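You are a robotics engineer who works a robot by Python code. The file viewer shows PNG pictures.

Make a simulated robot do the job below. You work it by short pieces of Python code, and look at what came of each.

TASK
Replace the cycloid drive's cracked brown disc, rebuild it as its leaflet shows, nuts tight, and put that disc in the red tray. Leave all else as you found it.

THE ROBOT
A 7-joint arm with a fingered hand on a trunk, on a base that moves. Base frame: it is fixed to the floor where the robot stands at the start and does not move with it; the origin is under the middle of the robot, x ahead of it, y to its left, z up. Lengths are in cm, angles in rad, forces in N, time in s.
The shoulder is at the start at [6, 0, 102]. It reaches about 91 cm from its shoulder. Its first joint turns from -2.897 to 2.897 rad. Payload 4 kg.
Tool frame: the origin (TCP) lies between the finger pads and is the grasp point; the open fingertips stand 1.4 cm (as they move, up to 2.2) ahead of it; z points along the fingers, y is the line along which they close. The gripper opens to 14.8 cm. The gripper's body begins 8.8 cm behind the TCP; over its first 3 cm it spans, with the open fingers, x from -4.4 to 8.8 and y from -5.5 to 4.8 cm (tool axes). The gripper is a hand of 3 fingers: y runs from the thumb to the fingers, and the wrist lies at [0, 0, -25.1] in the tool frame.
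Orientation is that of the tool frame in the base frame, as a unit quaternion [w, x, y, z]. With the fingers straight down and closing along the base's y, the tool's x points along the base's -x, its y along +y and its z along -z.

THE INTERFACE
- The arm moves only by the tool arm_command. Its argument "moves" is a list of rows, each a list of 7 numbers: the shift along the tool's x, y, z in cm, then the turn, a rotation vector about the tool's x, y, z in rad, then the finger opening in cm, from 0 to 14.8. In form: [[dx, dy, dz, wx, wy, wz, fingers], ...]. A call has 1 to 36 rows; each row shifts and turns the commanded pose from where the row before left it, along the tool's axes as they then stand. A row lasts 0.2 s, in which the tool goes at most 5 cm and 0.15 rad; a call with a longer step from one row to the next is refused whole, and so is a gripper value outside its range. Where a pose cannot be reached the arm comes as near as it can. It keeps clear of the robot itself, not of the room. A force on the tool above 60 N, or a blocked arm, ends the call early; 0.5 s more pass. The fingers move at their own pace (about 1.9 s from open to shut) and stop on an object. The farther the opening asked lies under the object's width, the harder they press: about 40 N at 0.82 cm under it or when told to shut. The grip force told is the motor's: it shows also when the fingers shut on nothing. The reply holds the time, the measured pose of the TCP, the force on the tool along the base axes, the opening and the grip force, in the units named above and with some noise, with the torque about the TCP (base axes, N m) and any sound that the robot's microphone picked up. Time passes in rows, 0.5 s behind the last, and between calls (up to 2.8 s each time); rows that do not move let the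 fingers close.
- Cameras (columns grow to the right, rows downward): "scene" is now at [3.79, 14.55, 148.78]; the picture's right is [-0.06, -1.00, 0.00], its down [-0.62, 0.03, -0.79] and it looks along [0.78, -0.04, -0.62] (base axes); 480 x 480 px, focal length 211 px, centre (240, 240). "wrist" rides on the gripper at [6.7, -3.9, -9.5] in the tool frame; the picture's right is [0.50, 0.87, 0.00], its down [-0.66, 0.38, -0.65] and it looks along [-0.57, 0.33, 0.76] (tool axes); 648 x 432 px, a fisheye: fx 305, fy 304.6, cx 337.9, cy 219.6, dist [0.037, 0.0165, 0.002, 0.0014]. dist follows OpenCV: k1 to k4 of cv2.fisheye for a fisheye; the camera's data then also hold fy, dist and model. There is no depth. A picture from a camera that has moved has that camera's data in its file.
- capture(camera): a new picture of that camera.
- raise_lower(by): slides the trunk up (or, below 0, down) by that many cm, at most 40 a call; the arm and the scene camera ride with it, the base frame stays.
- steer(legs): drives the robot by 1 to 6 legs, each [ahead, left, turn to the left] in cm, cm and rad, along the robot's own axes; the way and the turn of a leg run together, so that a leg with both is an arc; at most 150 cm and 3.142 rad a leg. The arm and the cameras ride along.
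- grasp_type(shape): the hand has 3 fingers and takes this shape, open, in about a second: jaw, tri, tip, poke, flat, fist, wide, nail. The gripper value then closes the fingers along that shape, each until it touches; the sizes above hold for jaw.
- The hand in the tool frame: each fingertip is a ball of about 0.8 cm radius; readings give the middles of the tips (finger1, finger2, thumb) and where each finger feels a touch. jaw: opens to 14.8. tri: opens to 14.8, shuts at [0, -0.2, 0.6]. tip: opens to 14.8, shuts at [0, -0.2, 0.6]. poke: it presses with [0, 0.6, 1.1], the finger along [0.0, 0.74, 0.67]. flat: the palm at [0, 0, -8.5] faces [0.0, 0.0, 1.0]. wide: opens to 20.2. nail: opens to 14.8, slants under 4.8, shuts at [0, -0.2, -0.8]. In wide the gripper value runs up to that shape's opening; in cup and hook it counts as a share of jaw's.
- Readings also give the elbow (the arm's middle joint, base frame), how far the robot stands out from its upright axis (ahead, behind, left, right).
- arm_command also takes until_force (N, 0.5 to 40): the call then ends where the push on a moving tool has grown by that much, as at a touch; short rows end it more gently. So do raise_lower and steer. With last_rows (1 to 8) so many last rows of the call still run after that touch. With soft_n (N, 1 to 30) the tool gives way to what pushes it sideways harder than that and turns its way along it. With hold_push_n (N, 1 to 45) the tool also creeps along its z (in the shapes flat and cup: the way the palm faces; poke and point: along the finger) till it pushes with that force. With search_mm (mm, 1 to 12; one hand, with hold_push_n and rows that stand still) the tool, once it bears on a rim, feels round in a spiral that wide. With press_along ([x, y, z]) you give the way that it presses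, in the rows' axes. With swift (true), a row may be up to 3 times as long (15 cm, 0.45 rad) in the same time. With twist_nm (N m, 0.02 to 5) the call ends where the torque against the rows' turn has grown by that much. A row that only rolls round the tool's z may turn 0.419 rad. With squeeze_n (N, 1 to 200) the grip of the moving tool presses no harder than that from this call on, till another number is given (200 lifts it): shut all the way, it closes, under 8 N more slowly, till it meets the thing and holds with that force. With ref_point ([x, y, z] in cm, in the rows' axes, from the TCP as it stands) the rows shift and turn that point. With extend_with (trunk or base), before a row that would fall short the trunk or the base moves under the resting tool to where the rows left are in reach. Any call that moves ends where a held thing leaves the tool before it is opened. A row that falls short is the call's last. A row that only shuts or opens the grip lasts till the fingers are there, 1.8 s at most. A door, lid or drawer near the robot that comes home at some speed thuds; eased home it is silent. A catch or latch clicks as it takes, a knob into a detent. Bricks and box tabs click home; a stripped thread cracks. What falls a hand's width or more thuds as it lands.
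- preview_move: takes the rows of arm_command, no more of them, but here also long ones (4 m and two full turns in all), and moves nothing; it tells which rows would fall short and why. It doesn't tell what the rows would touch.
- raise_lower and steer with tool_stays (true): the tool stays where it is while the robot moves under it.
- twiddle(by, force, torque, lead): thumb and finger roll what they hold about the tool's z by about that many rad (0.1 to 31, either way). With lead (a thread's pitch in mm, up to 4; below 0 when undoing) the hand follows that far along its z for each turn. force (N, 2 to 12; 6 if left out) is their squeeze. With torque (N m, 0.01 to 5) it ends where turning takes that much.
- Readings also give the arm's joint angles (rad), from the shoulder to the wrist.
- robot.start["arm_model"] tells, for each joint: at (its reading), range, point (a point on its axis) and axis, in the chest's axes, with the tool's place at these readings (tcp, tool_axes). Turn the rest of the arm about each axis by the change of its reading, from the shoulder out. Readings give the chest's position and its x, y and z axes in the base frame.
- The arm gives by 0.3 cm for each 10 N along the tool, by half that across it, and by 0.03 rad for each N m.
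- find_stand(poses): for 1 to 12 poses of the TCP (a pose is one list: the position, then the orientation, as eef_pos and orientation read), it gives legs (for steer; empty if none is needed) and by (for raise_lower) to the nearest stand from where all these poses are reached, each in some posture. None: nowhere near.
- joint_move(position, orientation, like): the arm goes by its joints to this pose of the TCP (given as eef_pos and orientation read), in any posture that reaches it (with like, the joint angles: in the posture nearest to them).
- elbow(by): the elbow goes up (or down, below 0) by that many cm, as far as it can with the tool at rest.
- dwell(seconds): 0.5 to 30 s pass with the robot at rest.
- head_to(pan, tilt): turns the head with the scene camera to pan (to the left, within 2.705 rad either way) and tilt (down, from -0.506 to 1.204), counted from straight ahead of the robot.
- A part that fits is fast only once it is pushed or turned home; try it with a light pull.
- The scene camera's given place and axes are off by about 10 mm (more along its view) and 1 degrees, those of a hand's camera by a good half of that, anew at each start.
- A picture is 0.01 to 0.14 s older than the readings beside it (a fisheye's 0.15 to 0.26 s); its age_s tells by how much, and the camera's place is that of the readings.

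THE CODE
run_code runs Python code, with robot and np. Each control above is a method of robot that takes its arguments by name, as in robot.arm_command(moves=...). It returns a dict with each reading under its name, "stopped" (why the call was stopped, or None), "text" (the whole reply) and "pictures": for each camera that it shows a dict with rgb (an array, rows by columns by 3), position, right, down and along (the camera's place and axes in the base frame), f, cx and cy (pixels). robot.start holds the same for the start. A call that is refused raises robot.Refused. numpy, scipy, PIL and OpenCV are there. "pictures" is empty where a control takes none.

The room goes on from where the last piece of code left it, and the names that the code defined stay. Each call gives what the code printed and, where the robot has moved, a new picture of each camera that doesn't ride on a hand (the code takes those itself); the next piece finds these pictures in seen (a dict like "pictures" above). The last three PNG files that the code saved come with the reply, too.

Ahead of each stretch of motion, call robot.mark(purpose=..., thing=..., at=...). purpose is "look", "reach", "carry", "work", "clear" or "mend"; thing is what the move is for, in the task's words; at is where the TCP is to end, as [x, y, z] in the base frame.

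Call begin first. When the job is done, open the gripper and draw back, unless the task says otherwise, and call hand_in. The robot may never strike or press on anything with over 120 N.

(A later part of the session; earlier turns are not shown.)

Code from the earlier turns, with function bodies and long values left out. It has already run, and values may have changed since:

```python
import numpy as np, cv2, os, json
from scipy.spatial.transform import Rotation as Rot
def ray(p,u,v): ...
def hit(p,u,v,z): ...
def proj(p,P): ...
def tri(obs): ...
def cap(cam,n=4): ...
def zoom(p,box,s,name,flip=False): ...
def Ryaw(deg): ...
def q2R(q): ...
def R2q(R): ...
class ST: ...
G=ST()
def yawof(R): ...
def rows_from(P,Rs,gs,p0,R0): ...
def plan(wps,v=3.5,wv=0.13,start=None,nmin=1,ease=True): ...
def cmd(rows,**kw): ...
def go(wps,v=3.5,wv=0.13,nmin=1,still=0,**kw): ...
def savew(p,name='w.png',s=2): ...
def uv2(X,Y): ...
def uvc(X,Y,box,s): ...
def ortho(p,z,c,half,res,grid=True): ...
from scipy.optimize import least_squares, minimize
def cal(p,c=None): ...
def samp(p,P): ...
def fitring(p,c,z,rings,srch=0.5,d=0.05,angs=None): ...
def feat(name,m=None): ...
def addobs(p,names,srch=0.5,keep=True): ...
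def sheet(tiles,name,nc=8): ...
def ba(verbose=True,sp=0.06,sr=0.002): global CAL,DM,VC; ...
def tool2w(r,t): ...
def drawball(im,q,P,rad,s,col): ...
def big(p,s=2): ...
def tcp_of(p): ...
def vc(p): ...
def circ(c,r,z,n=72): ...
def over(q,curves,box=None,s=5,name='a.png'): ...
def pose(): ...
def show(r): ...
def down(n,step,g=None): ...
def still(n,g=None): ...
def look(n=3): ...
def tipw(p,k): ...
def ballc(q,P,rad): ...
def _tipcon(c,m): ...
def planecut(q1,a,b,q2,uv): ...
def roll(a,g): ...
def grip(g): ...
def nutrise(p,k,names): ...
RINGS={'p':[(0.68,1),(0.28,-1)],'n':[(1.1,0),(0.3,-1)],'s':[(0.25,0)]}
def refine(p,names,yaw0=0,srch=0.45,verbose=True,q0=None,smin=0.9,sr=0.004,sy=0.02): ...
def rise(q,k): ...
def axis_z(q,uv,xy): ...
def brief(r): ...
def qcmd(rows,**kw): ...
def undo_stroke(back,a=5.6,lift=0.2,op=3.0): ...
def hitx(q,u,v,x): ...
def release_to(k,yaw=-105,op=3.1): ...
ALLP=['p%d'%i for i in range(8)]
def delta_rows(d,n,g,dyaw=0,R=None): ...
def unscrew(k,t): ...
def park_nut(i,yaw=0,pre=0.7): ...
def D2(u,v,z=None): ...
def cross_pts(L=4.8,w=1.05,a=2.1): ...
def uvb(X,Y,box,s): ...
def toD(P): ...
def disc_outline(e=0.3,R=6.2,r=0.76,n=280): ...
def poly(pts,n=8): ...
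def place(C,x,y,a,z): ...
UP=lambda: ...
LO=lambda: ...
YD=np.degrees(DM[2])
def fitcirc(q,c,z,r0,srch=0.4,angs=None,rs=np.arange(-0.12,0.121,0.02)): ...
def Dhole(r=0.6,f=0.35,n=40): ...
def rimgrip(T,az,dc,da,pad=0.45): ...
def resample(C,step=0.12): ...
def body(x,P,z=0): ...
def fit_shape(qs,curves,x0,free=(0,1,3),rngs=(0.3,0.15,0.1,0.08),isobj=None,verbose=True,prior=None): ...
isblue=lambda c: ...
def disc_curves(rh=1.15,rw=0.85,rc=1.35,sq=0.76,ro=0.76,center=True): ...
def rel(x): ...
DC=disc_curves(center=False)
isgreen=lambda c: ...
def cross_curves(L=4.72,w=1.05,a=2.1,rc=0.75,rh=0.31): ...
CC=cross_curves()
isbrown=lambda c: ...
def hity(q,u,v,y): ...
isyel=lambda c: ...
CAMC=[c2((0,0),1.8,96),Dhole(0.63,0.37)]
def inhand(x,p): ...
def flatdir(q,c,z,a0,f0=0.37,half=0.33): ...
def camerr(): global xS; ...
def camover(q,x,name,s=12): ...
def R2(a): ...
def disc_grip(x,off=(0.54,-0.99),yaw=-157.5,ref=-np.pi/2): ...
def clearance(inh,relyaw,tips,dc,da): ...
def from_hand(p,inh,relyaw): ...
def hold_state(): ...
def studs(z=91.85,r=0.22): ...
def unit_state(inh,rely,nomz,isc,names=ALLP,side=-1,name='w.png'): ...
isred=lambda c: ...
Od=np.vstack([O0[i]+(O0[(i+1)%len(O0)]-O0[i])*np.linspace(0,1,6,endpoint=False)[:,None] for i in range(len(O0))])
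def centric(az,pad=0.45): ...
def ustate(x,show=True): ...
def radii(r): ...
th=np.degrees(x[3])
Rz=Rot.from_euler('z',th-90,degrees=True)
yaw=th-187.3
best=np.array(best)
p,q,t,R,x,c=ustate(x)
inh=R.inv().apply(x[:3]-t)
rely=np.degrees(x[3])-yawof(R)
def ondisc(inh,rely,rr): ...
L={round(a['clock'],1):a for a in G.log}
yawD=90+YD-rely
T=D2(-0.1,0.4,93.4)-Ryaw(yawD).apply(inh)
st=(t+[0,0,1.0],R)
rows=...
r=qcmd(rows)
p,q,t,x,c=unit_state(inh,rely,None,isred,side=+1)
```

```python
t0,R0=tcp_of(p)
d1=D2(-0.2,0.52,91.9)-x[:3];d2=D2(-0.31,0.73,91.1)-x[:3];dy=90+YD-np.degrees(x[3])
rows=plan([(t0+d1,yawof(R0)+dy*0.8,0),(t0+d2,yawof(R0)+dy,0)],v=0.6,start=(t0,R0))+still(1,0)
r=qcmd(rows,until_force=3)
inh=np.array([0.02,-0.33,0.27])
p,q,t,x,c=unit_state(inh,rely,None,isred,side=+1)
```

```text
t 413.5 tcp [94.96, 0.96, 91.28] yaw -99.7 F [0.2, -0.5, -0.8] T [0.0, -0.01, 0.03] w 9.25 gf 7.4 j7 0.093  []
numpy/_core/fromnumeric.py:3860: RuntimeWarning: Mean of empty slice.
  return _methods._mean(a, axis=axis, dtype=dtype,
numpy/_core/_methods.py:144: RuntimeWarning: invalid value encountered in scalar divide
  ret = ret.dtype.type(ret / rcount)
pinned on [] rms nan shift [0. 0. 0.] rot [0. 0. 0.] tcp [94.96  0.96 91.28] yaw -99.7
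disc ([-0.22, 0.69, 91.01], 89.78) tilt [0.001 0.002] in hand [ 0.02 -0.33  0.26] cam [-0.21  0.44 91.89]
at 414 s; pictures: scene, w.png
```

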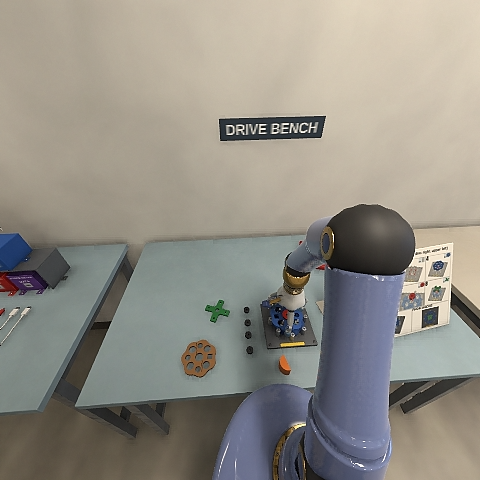

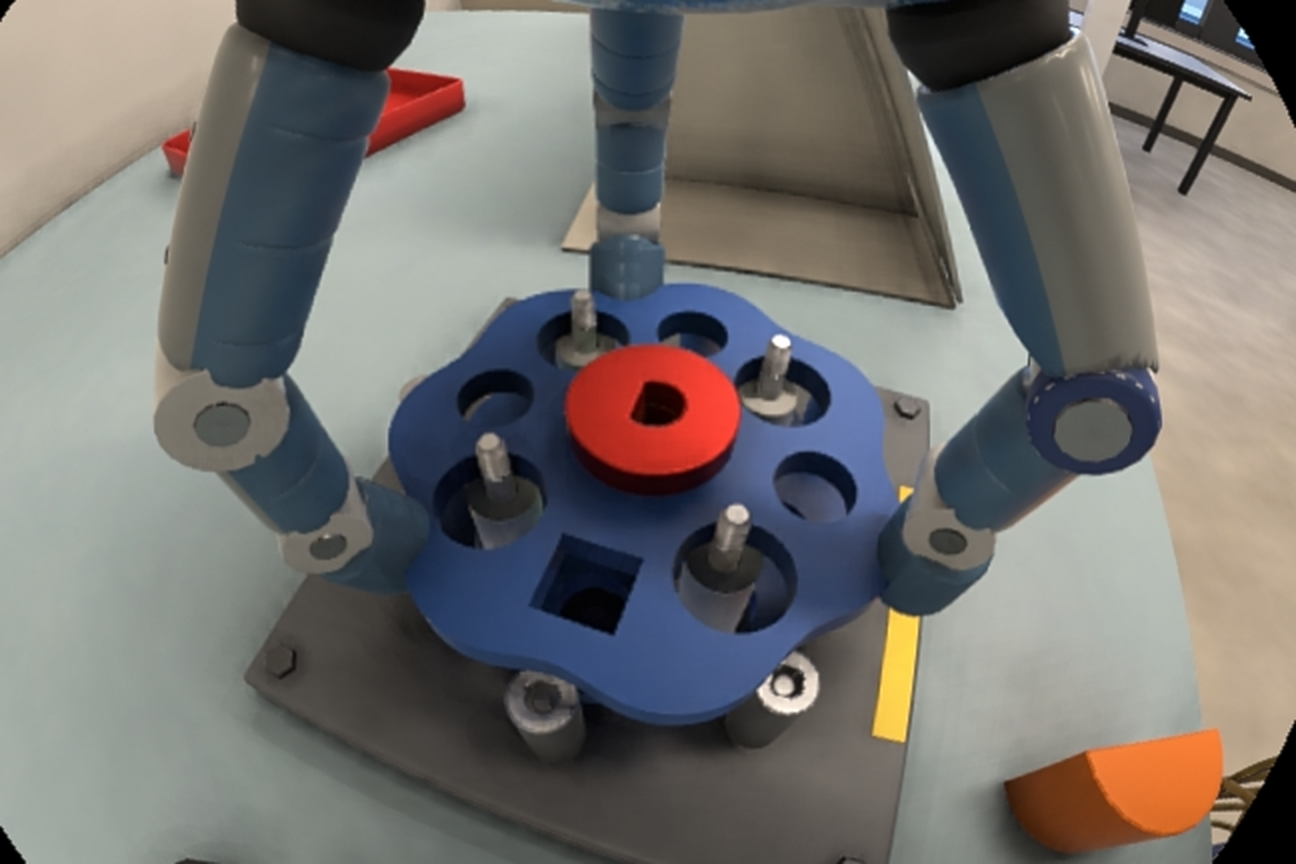

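```python
print(RINGS)
cur=[(circ(feat('n%d'%k),0.27,91.8),(0,255,0)) for k in range(4)]+[(circ(feat('n%d'%k),0.8,90.1),(255,255,0)) for k in range(4)]+[(circ(feat('p%d'%k),0.7,89.4),(255,0,0)) for k in (2,3)]
im,box=over(q,cur,s=5)
```

```text
{'p': [(0.68, 1), (0.28, -1)], 'n': [(1.1, 0), (0.3, -1)], 's': [(0.25, 0)]}
at 414 s; pictures: a.png
```

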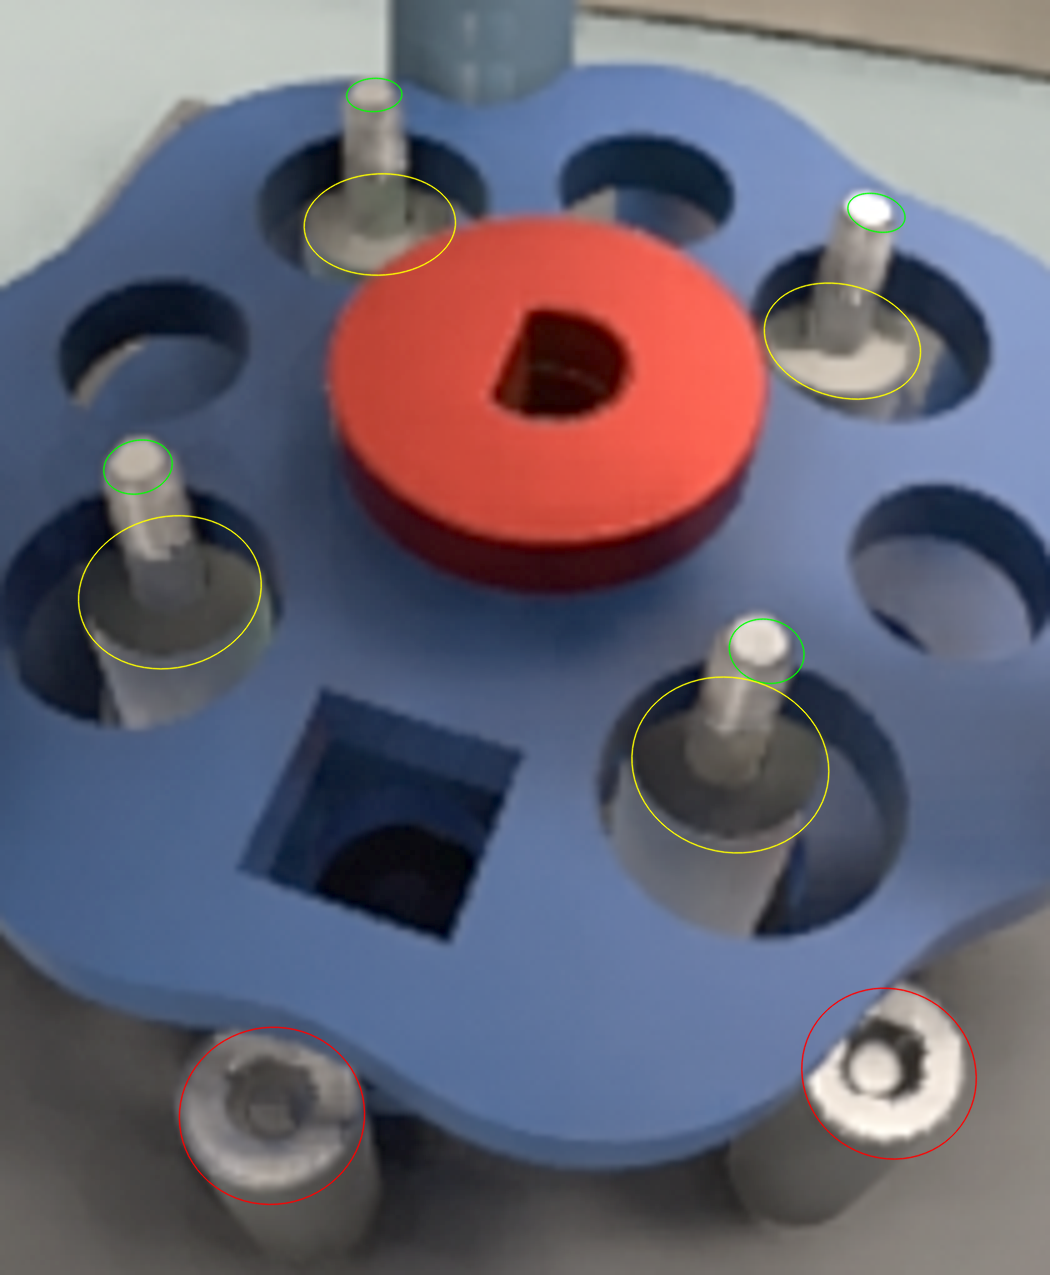

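```python
r=qcmd(down(7,0.07,0),until_force=2.5)
t,R=pose();print(t)
```

```text
t 415.2 tcp [94.91, 1.13, 91.16] yaw -99.6 F [0.8, -0.2, -1.4] T [-0.03, 0.01, 0.06] w 9.26 gf 7.6 j7 0.091 stopped in row 6: the force on the tool changed by as much as was asked; the commanded pose now lies on the row's line, as far along as the tool got []
[94.91163464  1.12691008 91.16007911]
at 415 s; pictures: scene
```

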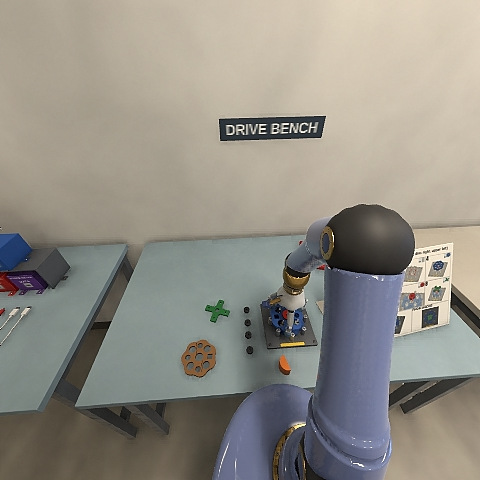

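```python
robot.mark(purpose="mend",thing="upper disc: change to the hold that fits between the rollers",at=[94.1,2.2,91.1])
r=qcmd(down(1,0.06,0)+grip(13.2)+still(2,13.2));print(radii(r))
def pin_studs(p,q0=None,extra=(),ks=(0,1,2,3),zt=91.83,verbose=True):
    """shift the camera so that the stud tops (and given rollers) match"""
    q=cal(p) if q0 is None else q0;t,R=tcp_of(p);ob=[]
    for k in ks:
        f=feat('n%d'%k).copy();f[2]=zt
        cc,s=fitring(q,f[:2],zt,[(0.2,1)],0.3,d=0.06);ob.append((f,proj(q,cc),'s%d'%k,s))
    for nm in extra:
        f=feat(nm);cc,s=fitring(q,f[:2],f[2],RINGS['p'],0.3)
        if s>0.9: ob.append((f,proj(q,cc),nm,s))
    def moved(x):
        Rx=Rot.from_rotvec(x[:3]); o=dict(q); o['position']=t+x[3:]+Rx.apply(q['position']-t)
        for k in('right','down','along'): o[k]=Rx.apply(q[k])
        return o
    res=lambda x:np.r_[np.concatenate([(proj(moved(x),f)-uv)/0.6 for f,uv,_,_ in ob]),x[:2]/0.004,x[2]/0.006,x[3:]/0.1]
    o=least_squares(res,np.zeros(6),loss='soft_l1');x=o.x
    if verbose: print('studs',[(n,round(s,2)) for _,_,n,s in ob],'res px',np.round(o.fun[:-6]*0.6,1),'shift',np.round(x[3:],2),'rot',np.round(x[:3],4))
    return moved(x),t+x[3:],Rot.from_rotvec(x[:3])*R
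def dstate(x0,extra=('p2','p3')):
    p=look(5);q,t,R=pin_studs(p,extra=extra)
    x=fit_shape(q,DC,x0,free=(0,1,3),isobj=isblue,rngs=(0.45,0.3),verbose=False)
    x=fit_shape(q,DC,x,free=(0,1,2,3,4,5),isobj=isblue,rngs=(0.25,0.15,0.1,0.08))
    c0=np.r_[x[:2]-0.25*np.array([np.cos(x[3]),np.sin(x[3])]),x[2]+0.88,x[3]-np.radians(90),x[4],x[5]]
    c=fit_shape(q,CAMC[:1],c0,free=(0,1),isobj=isred,rngs=(0.2,0.1,0.08),verbose=False)
    c2=fit_shape(q,CAMC[:1],c0,free=(0,1,2),isobj=isred,rngs=(0.2,0.1,0.08),verbose=False)
    fl=flatdir(q,c,c[2],x[3]-np.pi/2)
    print('disc',rel(x),'in hand',np.round(R.inv().apply(x[:3]-t),2),'rel yaw %.1f'%(np.degrees(x[3])-yawof(R)),'cam',toD(c[:3]).tolist(),toD(c2[:3]).tolist(),'flat %.1f'%(fl[0]-YD),'tcp',toD(t).tolist());savew(p,'w.png')
    return p,q,t,R,x,c
x[2]=90.83
p,q,t,R,x,c=dstate(x)
```

```text
t 417.2 tcp [94.88, 1.05, 91.1] yaw -99.7 F [0.04, -0.18, 0.13] T [-0.03, 0.01, 0.03] w 13.11 gf 0.1 j7 0.093  []
([7.36, 7.33, 7.48], None)
studs [('s0', np.float64(0.89)), ('s1', np.float64(0.99)), ('s2', np.float64(0.97)), ('s3', np.float64(0.47)), ('p2', np.float64(1.03)), ('p3', np.float64(1.14))] res px [ 0.  -0.4 -0.1 -0.5 -0.4 -0.3  9.   0.3  0.3  0.9 -0.6  0.3] shift [-0.06  0.05 -0.01] rot [-0.0012 -0.0004  0.0023]
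fit [94.52  1.09 90.86] yaw 90.90 tilt [-0.    -0.002] n 594 of 720 med px 0.26
disc ([-0.33, 0.75, 90.86], 90.13) in hand [-0.05 -0.29  0.22] rel yaw 190.5 cam [-0.33, 0.5, 91.74] [-0.31, 0.44, 91.66] flat 0.0 tcp [-0.04, 0.75, 91.09]
at 417 s; pictures: scene, w.png
```

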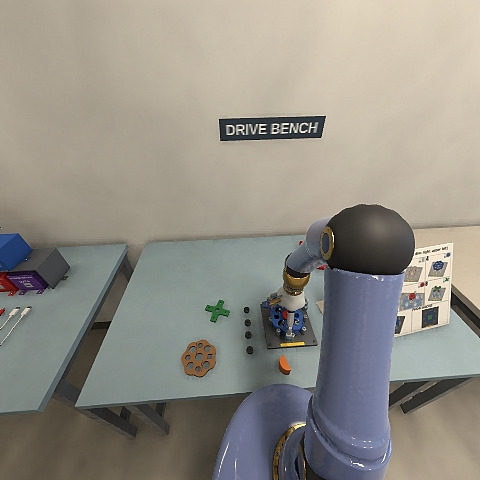

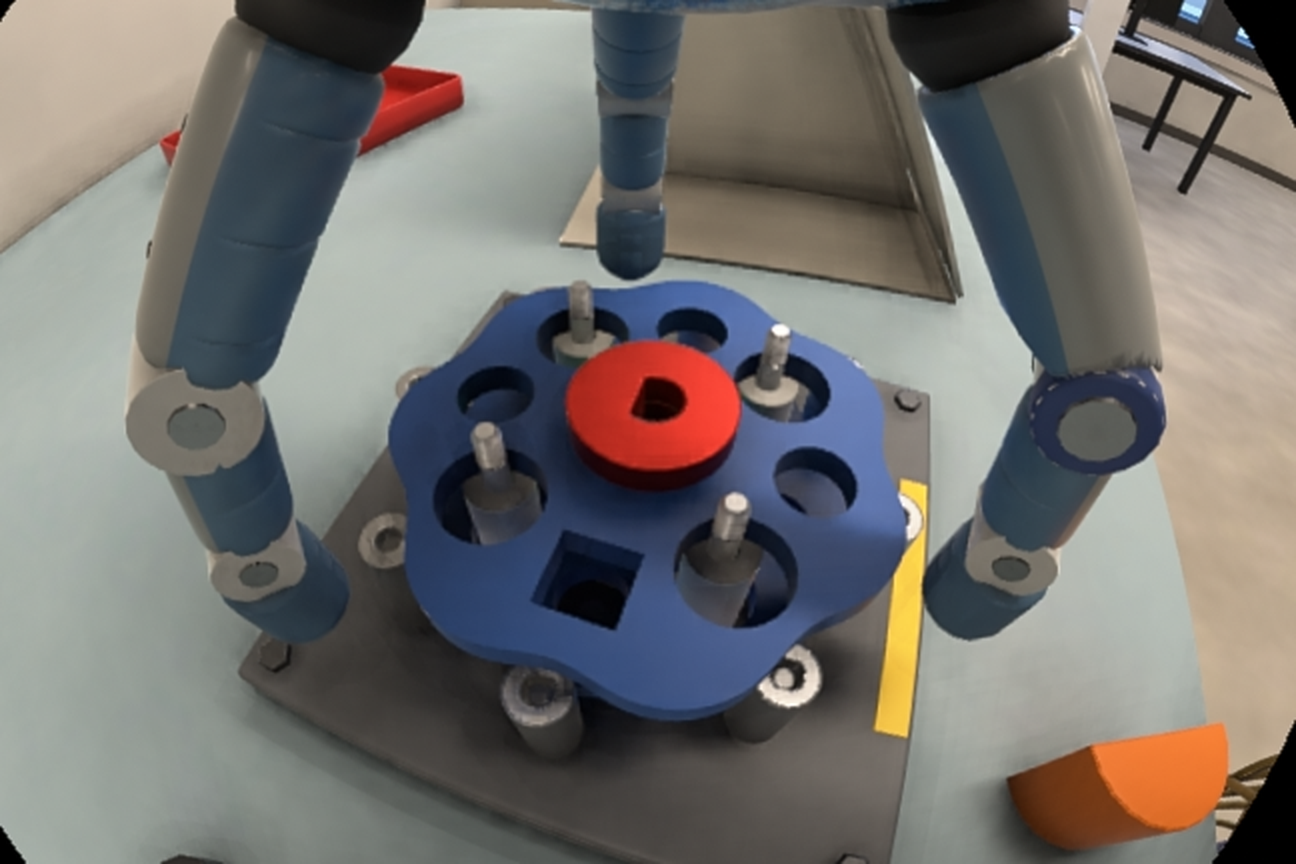

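```python
t0,R0=tcp_of(p)
T=x[:3]+Rot.from_euler('z',YD,degrees=True).apply([-0.49,1.14,0.25]);yaw=np.degrees(x[3])-186.9
rows=plan([(t0+(T-t),yawof(R0)+(yaw-yawof(R)),13.2)],v=0.6,wv=0.04,start=(t0,R0),ease=False)+still(2,13.2)+grip(0)+still(2,0)
r=qcmd(rows,squeeze_n=13);print(radii(r))
p,q,t,R,x,c=dstate(x)
inh=R.inv().apply(x[:3]-t);rely=np.degrees(x[3])-yawof(R)
for da in (88,90,92): print(da,clearance(inh,rely,r['fingertips'],(0,0.3),da))
ondisc(inh,rely,r)
```

```text
t 421.1 tcp [94.07, 2.02, 91.04] yaw -96.1 F [-0.01, -0.33, 0.04] T [-0.03, 0.02, 0.0] w 10.47 gf 13.4 j7 0.068  []
([5.04, 7.01, 5.55], [[4.02, 2.16, 0.63], [-5.66, 3.3, 0.71], [-0.31, -5.2, 0.6]])
studs [('s0', np.float64(0.93)), ('s1', np.float64(0.99)), ('s2', np.float64(0.98)), ('s3', np.float64(0.44)), ('p2', np.float64(1.37)), ('p3', np.float64(1.12))] res px [ 0.1  0.  -0.1 -0.2 -0.2 -0.   0.1  0.5 -0.2 -0.9  0.4  0.4] shift [-0.03  0.1   0.02] rot [-0.002  -0.001   0.0028]
fit [94.27  0.61 90.86] yaw 91.94 tilt [-0.    -0.001] n 583 of 720 med px 0.24
disc ([-0.59, 0.27, 90.86], 91.17) in hand [-1.48  0.39  0.21] rel yaw 187.9 cam [-0.57, 0.06, 91.74] [-0.54, -0.01, 91.66] flat 1.7 tcp [-0.8, 1.78, 91.07]
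88 (array([-0.13,  1.82]), np.float64(-99.9), [0.34, 0.47, 0.32])
90 (array([-0.18,  1.82]), np.float64(-97.9), [0.55, 0.26, 0.53])
92 (array([-0.23,  1.81]), np.float64(-95.9), [0.76, 0.05, 0.7])
az 64.2 ph 25.6 rim 5.74 touch 5.78 tip 6.26 (az 64.0) | az -63.0 ph 1.2 rim 5.14 touch 5.10 tip 5.55 (az -64.4) | az 160.3 ph 18.9 rim 5.67 touch 5.71 tip 6.12 (az 158.2)
at 421 s; pictures: scene, w.png
```

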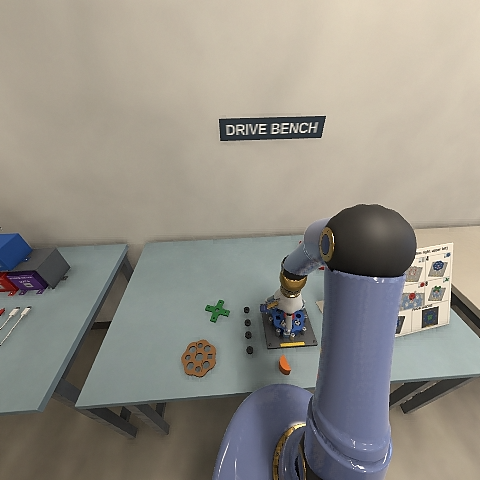

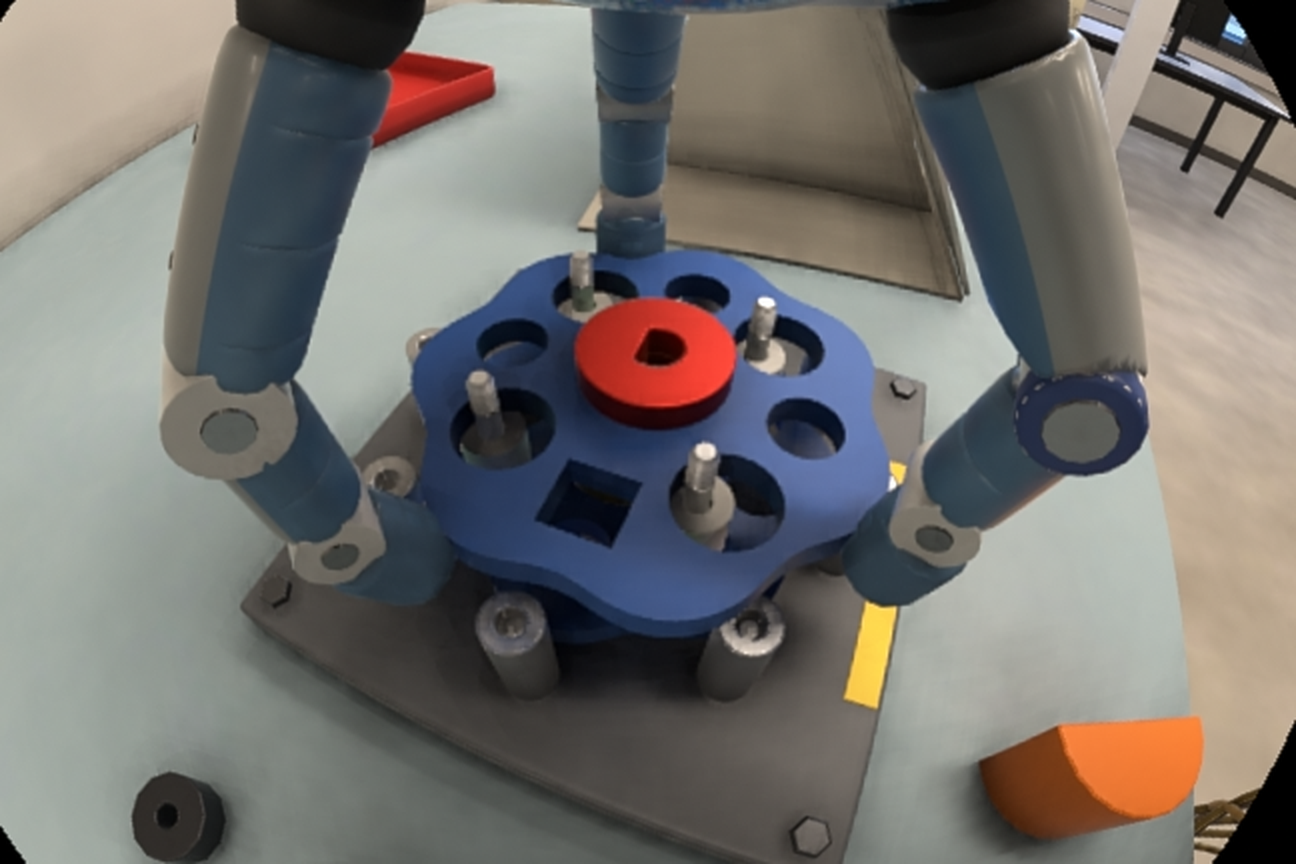

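```python
robot.mark(purpose="carry",thing="upper disc with the red cam down to its seat",at=D2(-0.2,1.8,89.42).tolist())
def move_obj(p,t,R,x,tgt,yaw,pre=None,n=2,g=0):
    """rows that bring the held thing (pose x) to tgt/yaw"""
    t0,R0=tcp_of(p);Rz=Rot.from_euler('z',yaw-np.degrees(x[3]),degrees=True)
    T=np.array(tgt)+Rz.apply(t-x[:3]);d=T-t
    return delta_rows(d-(0 if pre is None else np.array(pre)),n,g,yaw-np.degrees(x[3]),R=R)
rows=down(1,-0.2,0)+move_obj(p,t,R,x,D2(-0.02,0.27,91.0),89.7+YD,pre=[0,0,0.2])+still(2,0)
r=qcmd(rows);print(radii(r))
x[:3]=D2(-0.02,0.27,91.0);x[3]=np.radians(89.7+YD)
p,q,t,R,x,c=dstate(x)
```

```text
t 422.2 tcp [94.72, 2.08, 91.25] yaw -97.6 F [0.33, -0.01, -0.77] T [0.02, 0.0, -0.03] w 10.39 gf 12.7 j7 0.091  []
([5.08, 7.05, 5.74], [[3.95, 2.28, 0.63], [-5.69, 3.27, 0.72], [-0.19, -5.21, 0.58]])
studs [('s0', np.float64(0.93)), ('s1', np.float64(1.0)), ('s2', np.float64(0.98)), ('s3', np.float64(0.84)), ('p2', np.float64(1.38)), ('p3', np.float64(1.47))] res px [ 0.2  0.1  0.1 -0.1 -0.   0.2 -0.1 -0.1 -0.5 -0.4  0.2  0.1] shift [-0.1   0.12 -0.07] rot [-0.0011  0.0007  0.0041]
fit [94.77  0.64 90.96] yaw 90.09 tilt [ 0.007 -0.003] n 605 of 720 med px 0.21
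disc ([-0.09, 0.3, 90.96], 89.32) in hand [-1.53  0.34  0.21] rel yaw 187.4 cam [-0.07, 0.09, 91.84] [-0.06, 0.04, 91.78] flat -0.5 tcp [-0.22, 1.86, 91.17]
at 422 s; pictures: scene, w.png
```

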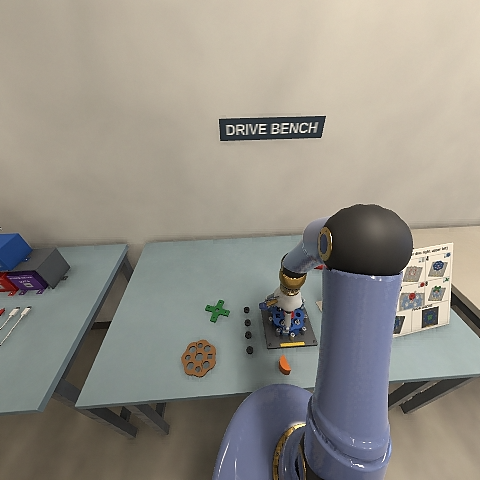

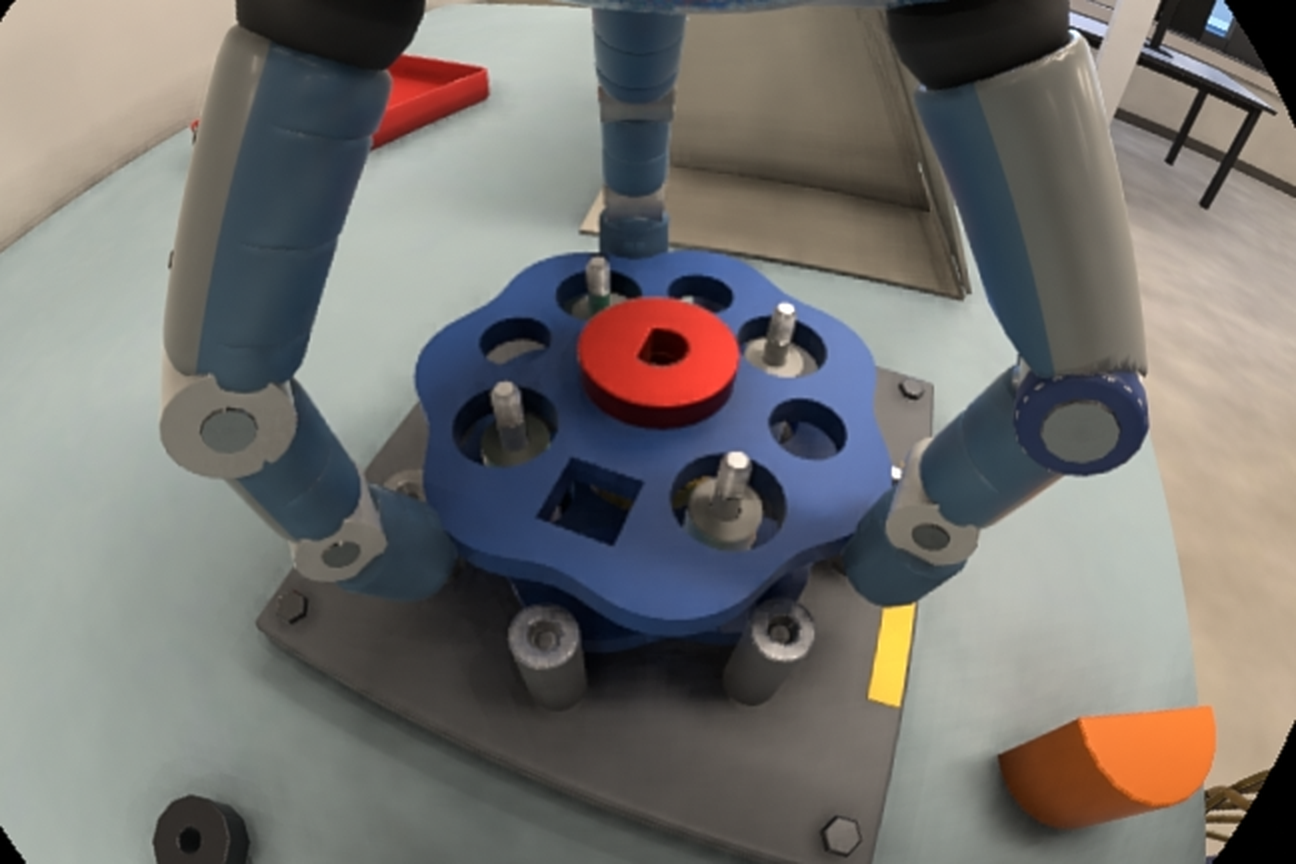

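```python
rows=delta_rows([0.07,-0.06,-0.1],1,0,0.4,R=R)+down(5,0.13,0)+still(1,0)
r=qcmd(rows,until_force=3);print(radii(r))
x[2]-=0.7
p,q,t,R,x,c=dstate(x)
```

```text
t 423.8 tcp [94.76, 2.05, 90.43] yaw -97.6 F [1.1, 0.8, -0.7] T [-0.03, -0.02, 0.01] w 10.35 gf 13.2 j7 0.093  []
([5.08, 7.05, 5.74], [[3.84, 2.34, 0.67], [-5.83, 3.14, 0.63], [-0.29, -5.21, 0.57]])
studs [('s0', np.float64(0.91)), ('s1', np.float64(1.0)), ('s2', np.float64(0.91)), ('s3', np.float64(0.62)), ('p2', np.float64(1.58)), ('p3', np.float64(1.66))] res px [-0.1 -0.  -0.1 -0.1 -0.5 -0.2  3.2  5.7 -0.4 -0.3  0.4  0.1] shift [-0.05  0.15  0.04] rot [-0.0031 -0.0016  0.0053]
fit [94.86  0.62 90.26] yaw 90.10 tilt [ 0.006 -0.008] n 573 of 720 med px 0.24
disc ([-0.0, 0.28, 90.26], 89.33) in hand [-1.54  0.34  0.21] rel yaw 187.4 cam [-0.06, 0.09, 91.14] [-0.05, 0.04, 91.09] flat -0.1 tcp [-0.13, 1.85, 90.47]
at 424 s; pictures: scene, w.png
```

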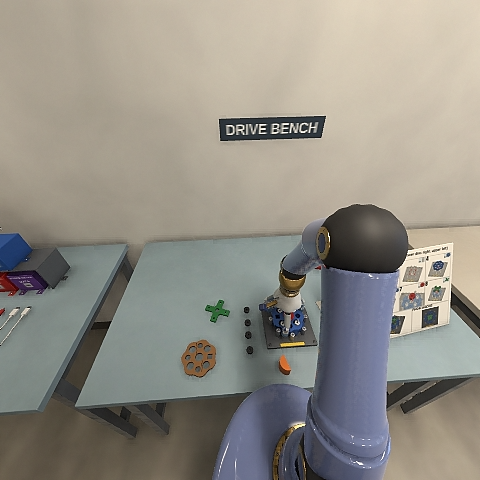

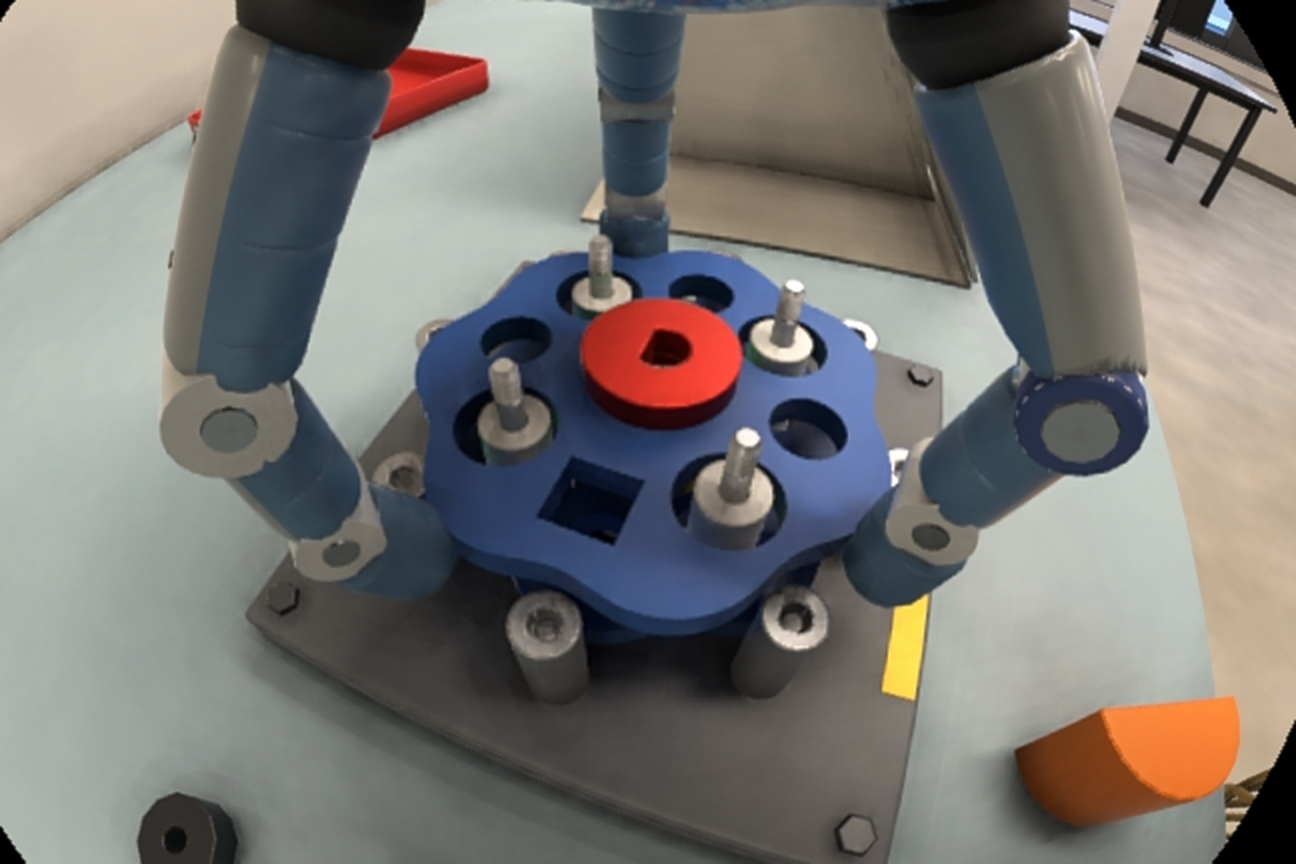

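```python
rows=down(4,0.2,0)+down(6,0.08,0)
r=qcmd(rows,until_force=4);print(radii(r))
x[2]=89.25
p,q,t,R,x,c=dstate(x)
```

```text
t 426.7 tcp [94.62, 2.15, 89.35] yaw -97.6 F [0.5, -0.6, 2.2] T [-0.03, 0.02, -0.02] w 10.35 gf 13.0 j7 0.098 stopped in row 10: the force on the tool changed by as much as was asked; the commanded pose now lies on the row's line, as far along as the tool got []
([5.08, 7.06, 5.57], [[3.94, 2.41, 0.61], [-5.77, 3.18, 0.72], [-0.29, -5.19, 0.67]])
studs [('s0', np.float64(0.88)), ('s1', np.float64(1.0)), ('s2', np.float64(0.95)), ('s3', np.float64(0.58)), ('p2', np.float64(1.81)), ('p3', np.float64(1.88))] res px [ 0.3  0.2 -0.   0.2  0.1  0.4 -5.5 -2.1  0.1 -0.4  0.1  0.1] shift [0.1  0.05 0.02] rot [ 0.0011  0.0022 -0.0016]
fit [94.86  0.62 89.21] yaw 89.65 tilt [0.    0.001] n 495 of 720 med px 0.26
disc ([-0.0, 0.27, 89.21], 88.89) in hand [-1.55  0.35  0.16] rel yaw 187.3 cam [-0.03, 0.09, 90.09] [-0.03, 0.1, 90.11] flat 0.2 tcp [-0.12, 1.86, 89.36]
at 427 s; pictures: scene, w.png
```

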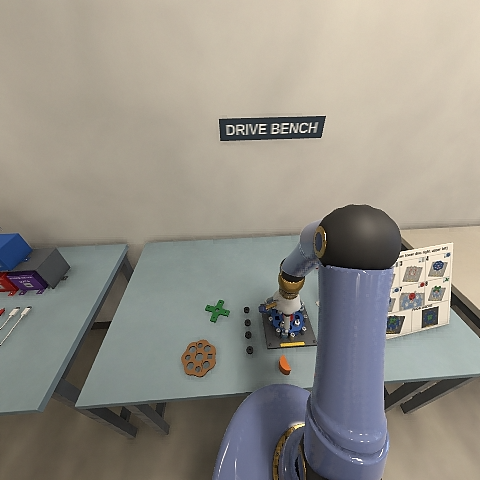

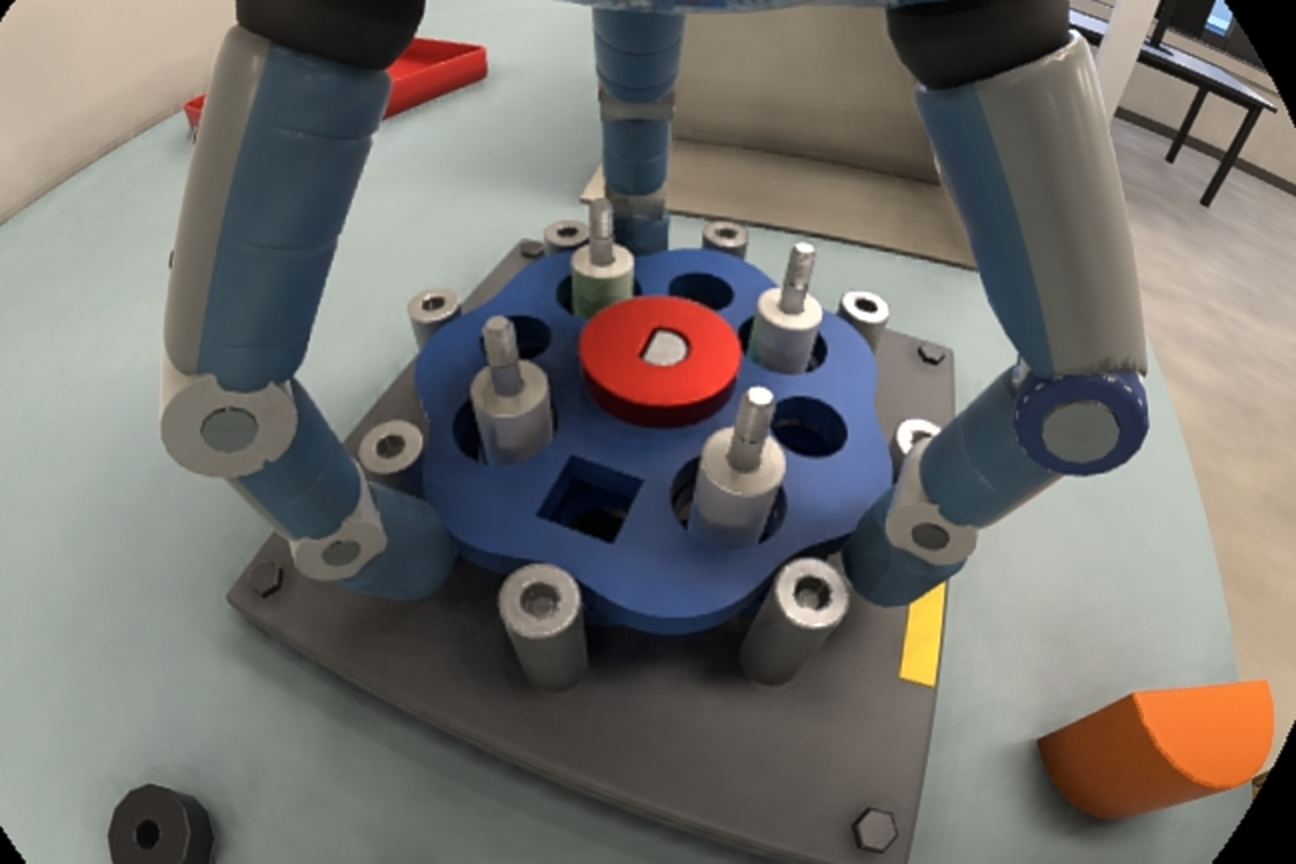

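```python
print(np.round(CC[0][::max(1,len(CC[0])//24)],2).tolist(),[(np.round(C.mean(0),2).tolist(), round(float(np.linalg.norm(C-C.mean(0),axis=1).mean()),2)) for C in CC[1:]])
robot.mark(purpose="clear",thing="upper disc",at=[94.7,2.2,93.7])
rows=grip(13.4)+down(1,-0.6,13.4)+down(1,-1.1,13.4)+down(1,-1.4,13.0)+down(1,-1.2,12.5)+still(1,12.5)
r=qcmd(rows)
p=look(5);q,t,R=refine(p,ALLP,smin=1.15);savew(p,'w.png')
x=fit_shape(q,DC,np.r_[D2(0,0.28,89.21),np.radians(90),0,0],free=(0,1,2,3,4,5),isobj=isblue,rngs=(0.25,0.15,0.1,0.08));print(rel(x))
c=fit_shape(q,CAMC[:1],np.r_[D2(0,0,90.09),0,0,0],free=(0,1),isobj=isred,rngs=(0.2,0.1,0.08));print(toD(c[:3]))
```

```text
[[2.1, 0.62], [3.51, 2.03], [3.66, 3.02], [2.6, 4.08], [1.46, 2.95], [0.44, 2.1], [-0.44, 2.1], [-1.46, 2.95], [-2.6, 4.08], [-3.66, 3.02], [-3.51, 2.03], [-2.1, 0.62], [-2.1, -0.09], [-2.38, -0.9], [-3.8, -2.31], [-3.44, -3.23], [-2.6, -4.08], [-1.18, -2.67], [-0.26, -2.1], [0.62, -2.1], [1.75, -3.23], [2.81, -3.87], [3.87, -2.81], [3.23, -1.75], [2.1, -0.62], [2.1, 0.26]] [([0.02, 0.0], 0.75), ([2.48, 2.47], 0.31), ([-2.47, 2.47], 0.31), ([-2.47, -2.47], 0.31), ([2.48, -2.47], 0.31)]
t 429.4 tcp [94.71, 2.12, 93.56] yaw -97.1 F [0.3, 0.1, -0.1] T [0.06, -0.07, 0.0] w 12.55 gf 0.1 j7 0.079  []
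pinned on ['p0', 'p1', 'p2', 'p3', 'p4', 'p5', 'p6', 'p7'] rms 0.24 shift [ 0.08  0.01 -0.01] rot [ 0.0004  0.0014 -0.0068] tcp [94.79  2.13 93.55] yaw -97.5
fit [94.88  0.58 89.21] yaw 89.90 tilt [ 0.004 -0.   ] n 551 of 720 med px 0.22
([0.02, 0.23, 89.21], 89.14)
fit [94.86  0.41 90.09] yaw 0.00 tilt [0. 0.] n 84 of 94 med px 0.25
[-0.000e+00  6.000e-02  9.009e+01]
at 429 s; pictures: scene, w.png
```

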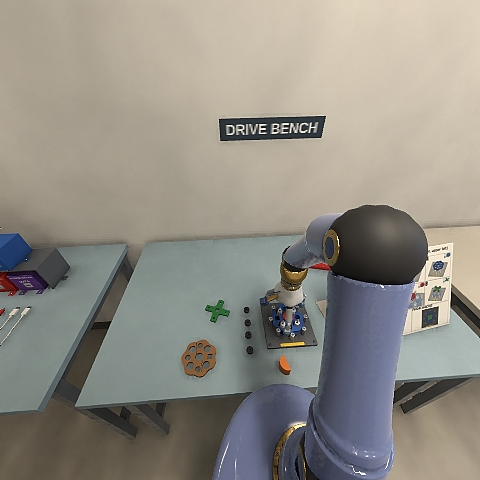

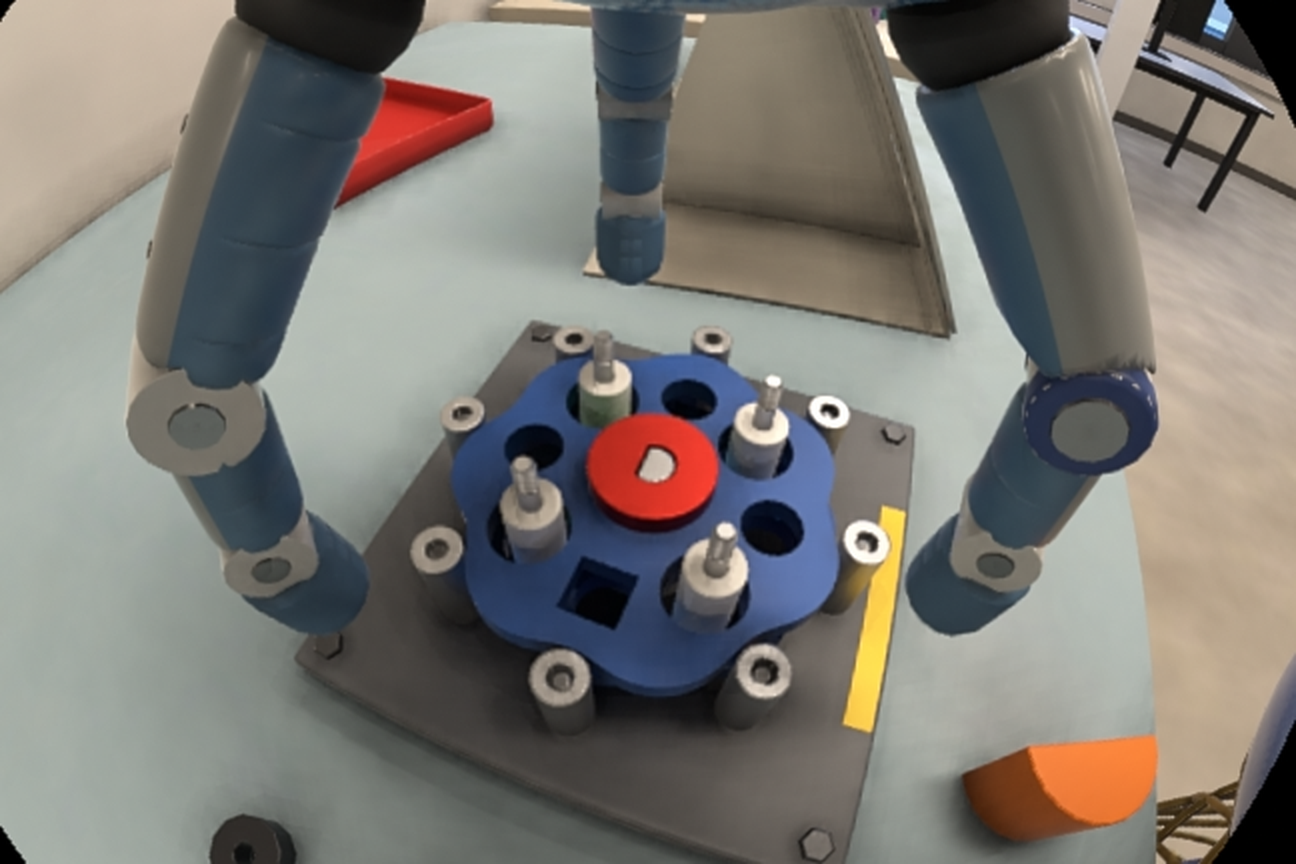

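```python
robot.mark(purpose="reach",thing="green cross",at=[100.1,27.4,86.4])
t0,R0=tcp_of(p)
rows=plan([([95.2,4.5,94.6],-98,12),([97.6,15,94.6],-102,10),([99.9,25.8,92.0],-105.5,9),([100.1,27.4,89.3],-106,9)],v=3.2,wv=0.14,start=(t0,R0))+still(2,9)
qcmd(rows)
p=look(5);q=cal(p);savew(p,'w.png')
res=[]
for ya in (8,12,16,20):
    xx=fit_shape(q,CC,np.r_[100.45,25.8,85.7,np.radians(ya),0,0],free=(0,1,3),isobj=isgreen,rngs=(0.5,0.3,0.15,0.1));res.append(xx)
x=np.median(res,0)
x2=fit_shape(q,CC,x,free=(0,1,2,3,4,5),isobj=isgreen,rngs=(0.15,0.1,0.08));inhand(x2,p)
```

```text
t 432.0 tcp [100.28, 27.46, 89.49] yaw -105.9 F [0.45, 0.15, -0.06] T [0.0, -0.01, -0.03] w 9.01 gf 0.2 j7 0.815  []
fit [100.77  25.51  85.7 ] yaw 13.87 tilt [0. 0.] n 60 of 401 med px 0.67
fit [100.82  25.47  85.7 ] yaw 14.25 tilt [0. 0.] n 67 of 401 med px 0.66
fit [100.7   25.75  85.7 ] yaw 17.53 tilt [0. 0.] n 64 of 401 med px 0.70
fit [100.55  25.88  85.7 ] yaw 19.34 tilt [0. 0.] n 54 of 401 med px 0.47
fit [100.65  26.11  86.34] yaw 15.72 tilt [0.035 0.008] n 52 of 401 med px 0.62
in hand [-1.2   0.72  3.16] rel yaw 121.6 normal [-0.032  0.019 -0.999]
at 432 s; pictures: scene, w.png
```

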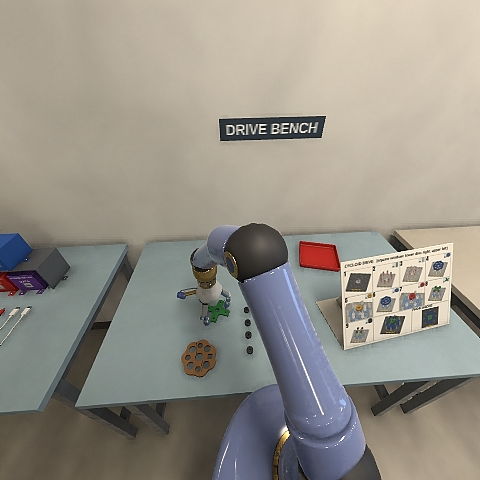

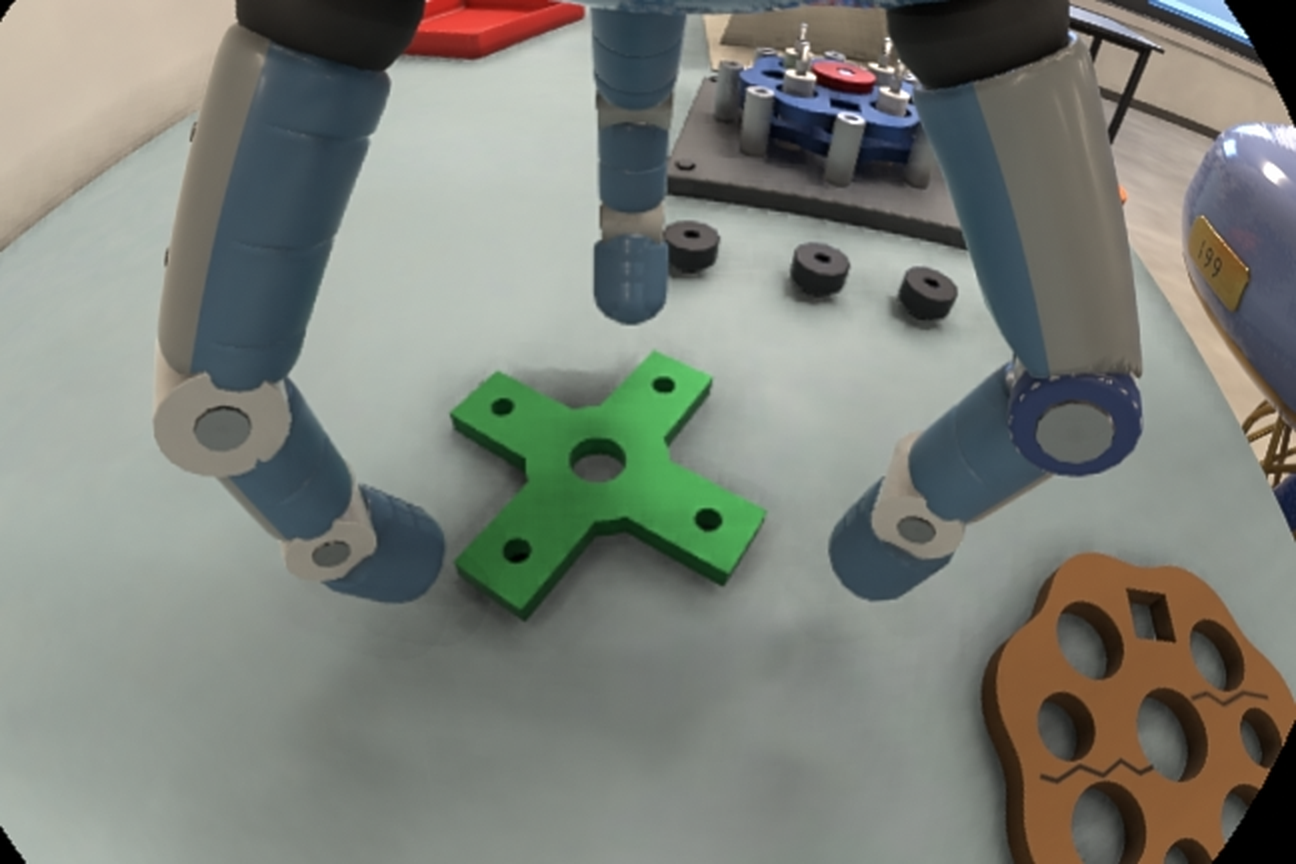

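```python
def backproj(q,uv,z):
    f=lambda xy:proj(q,np.r_[xy,z])-uv
    return np.r_[least_squares(f,q['position'][:2]+8*np.array(q['along'][:2])).x,z]
def from2x(X,Y): return np.array([647.5-X/2,431.5-Y/2])
H=np.array([backproj(q,from2x(*a),85.7) for a in ((502,406),(663,384),(708,519),(516,550))]);print(H,H.mean(0))
cc=H.mean(0);an=np.degrees(np.arctan2(H[:,1]-cc[1],H[:,0]-cc[0]));print(an,np.linalg.norm(H-cc,axis=1))
ya=np.mean((an-45+45)%90-45);print(ya)
x=fit_shape(q,CC,np.r_[cc[:2],85.7,np.radians(ya),0,0],free=(0,1,3),isobj=isgreen,rngs=(0.25,0.15,0.1))
x2=fit_shape(q,CC,x,free=(0,1,2,3,4,5),isobj=isgreen,rngs=(0.15,0.1,0.08));inhand(x2,p)
im,box=over(q,[(body(x2,C),(255,0,0)) for C in CC],s=5)
```

```text
[[104.98839073  24.53097846  85.7       ]
 [100.47658721  22.4347886   85.7       ]
 [ 98.36614604  26.94576559  85.7       ]
 [102.88557169  29.04783113  85.7       ]] [101.67917392  25.73984094  85.7       ]
[ -20.06733394 -109.99458121  159.99876125   69.9634886 ] [3.52310437 3.5170422  3.52567837 3.52110702]
24.975083674924285
fit [101.63  25.78  85.7 ] yaw 25.32 tilt [0. 0.] n 364 of 401 med px 0.62
fit [101.59  25.89  85.88] yaw 25.44 tilt [ 0.022 -0.014] n 316 of 401 med px 0.45
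in hand [-1.16  1.68  3.61] rel yaw 131.3 normal [-0.025 -0.006 -1.   ]
at 432 s; pictures: a.png
```

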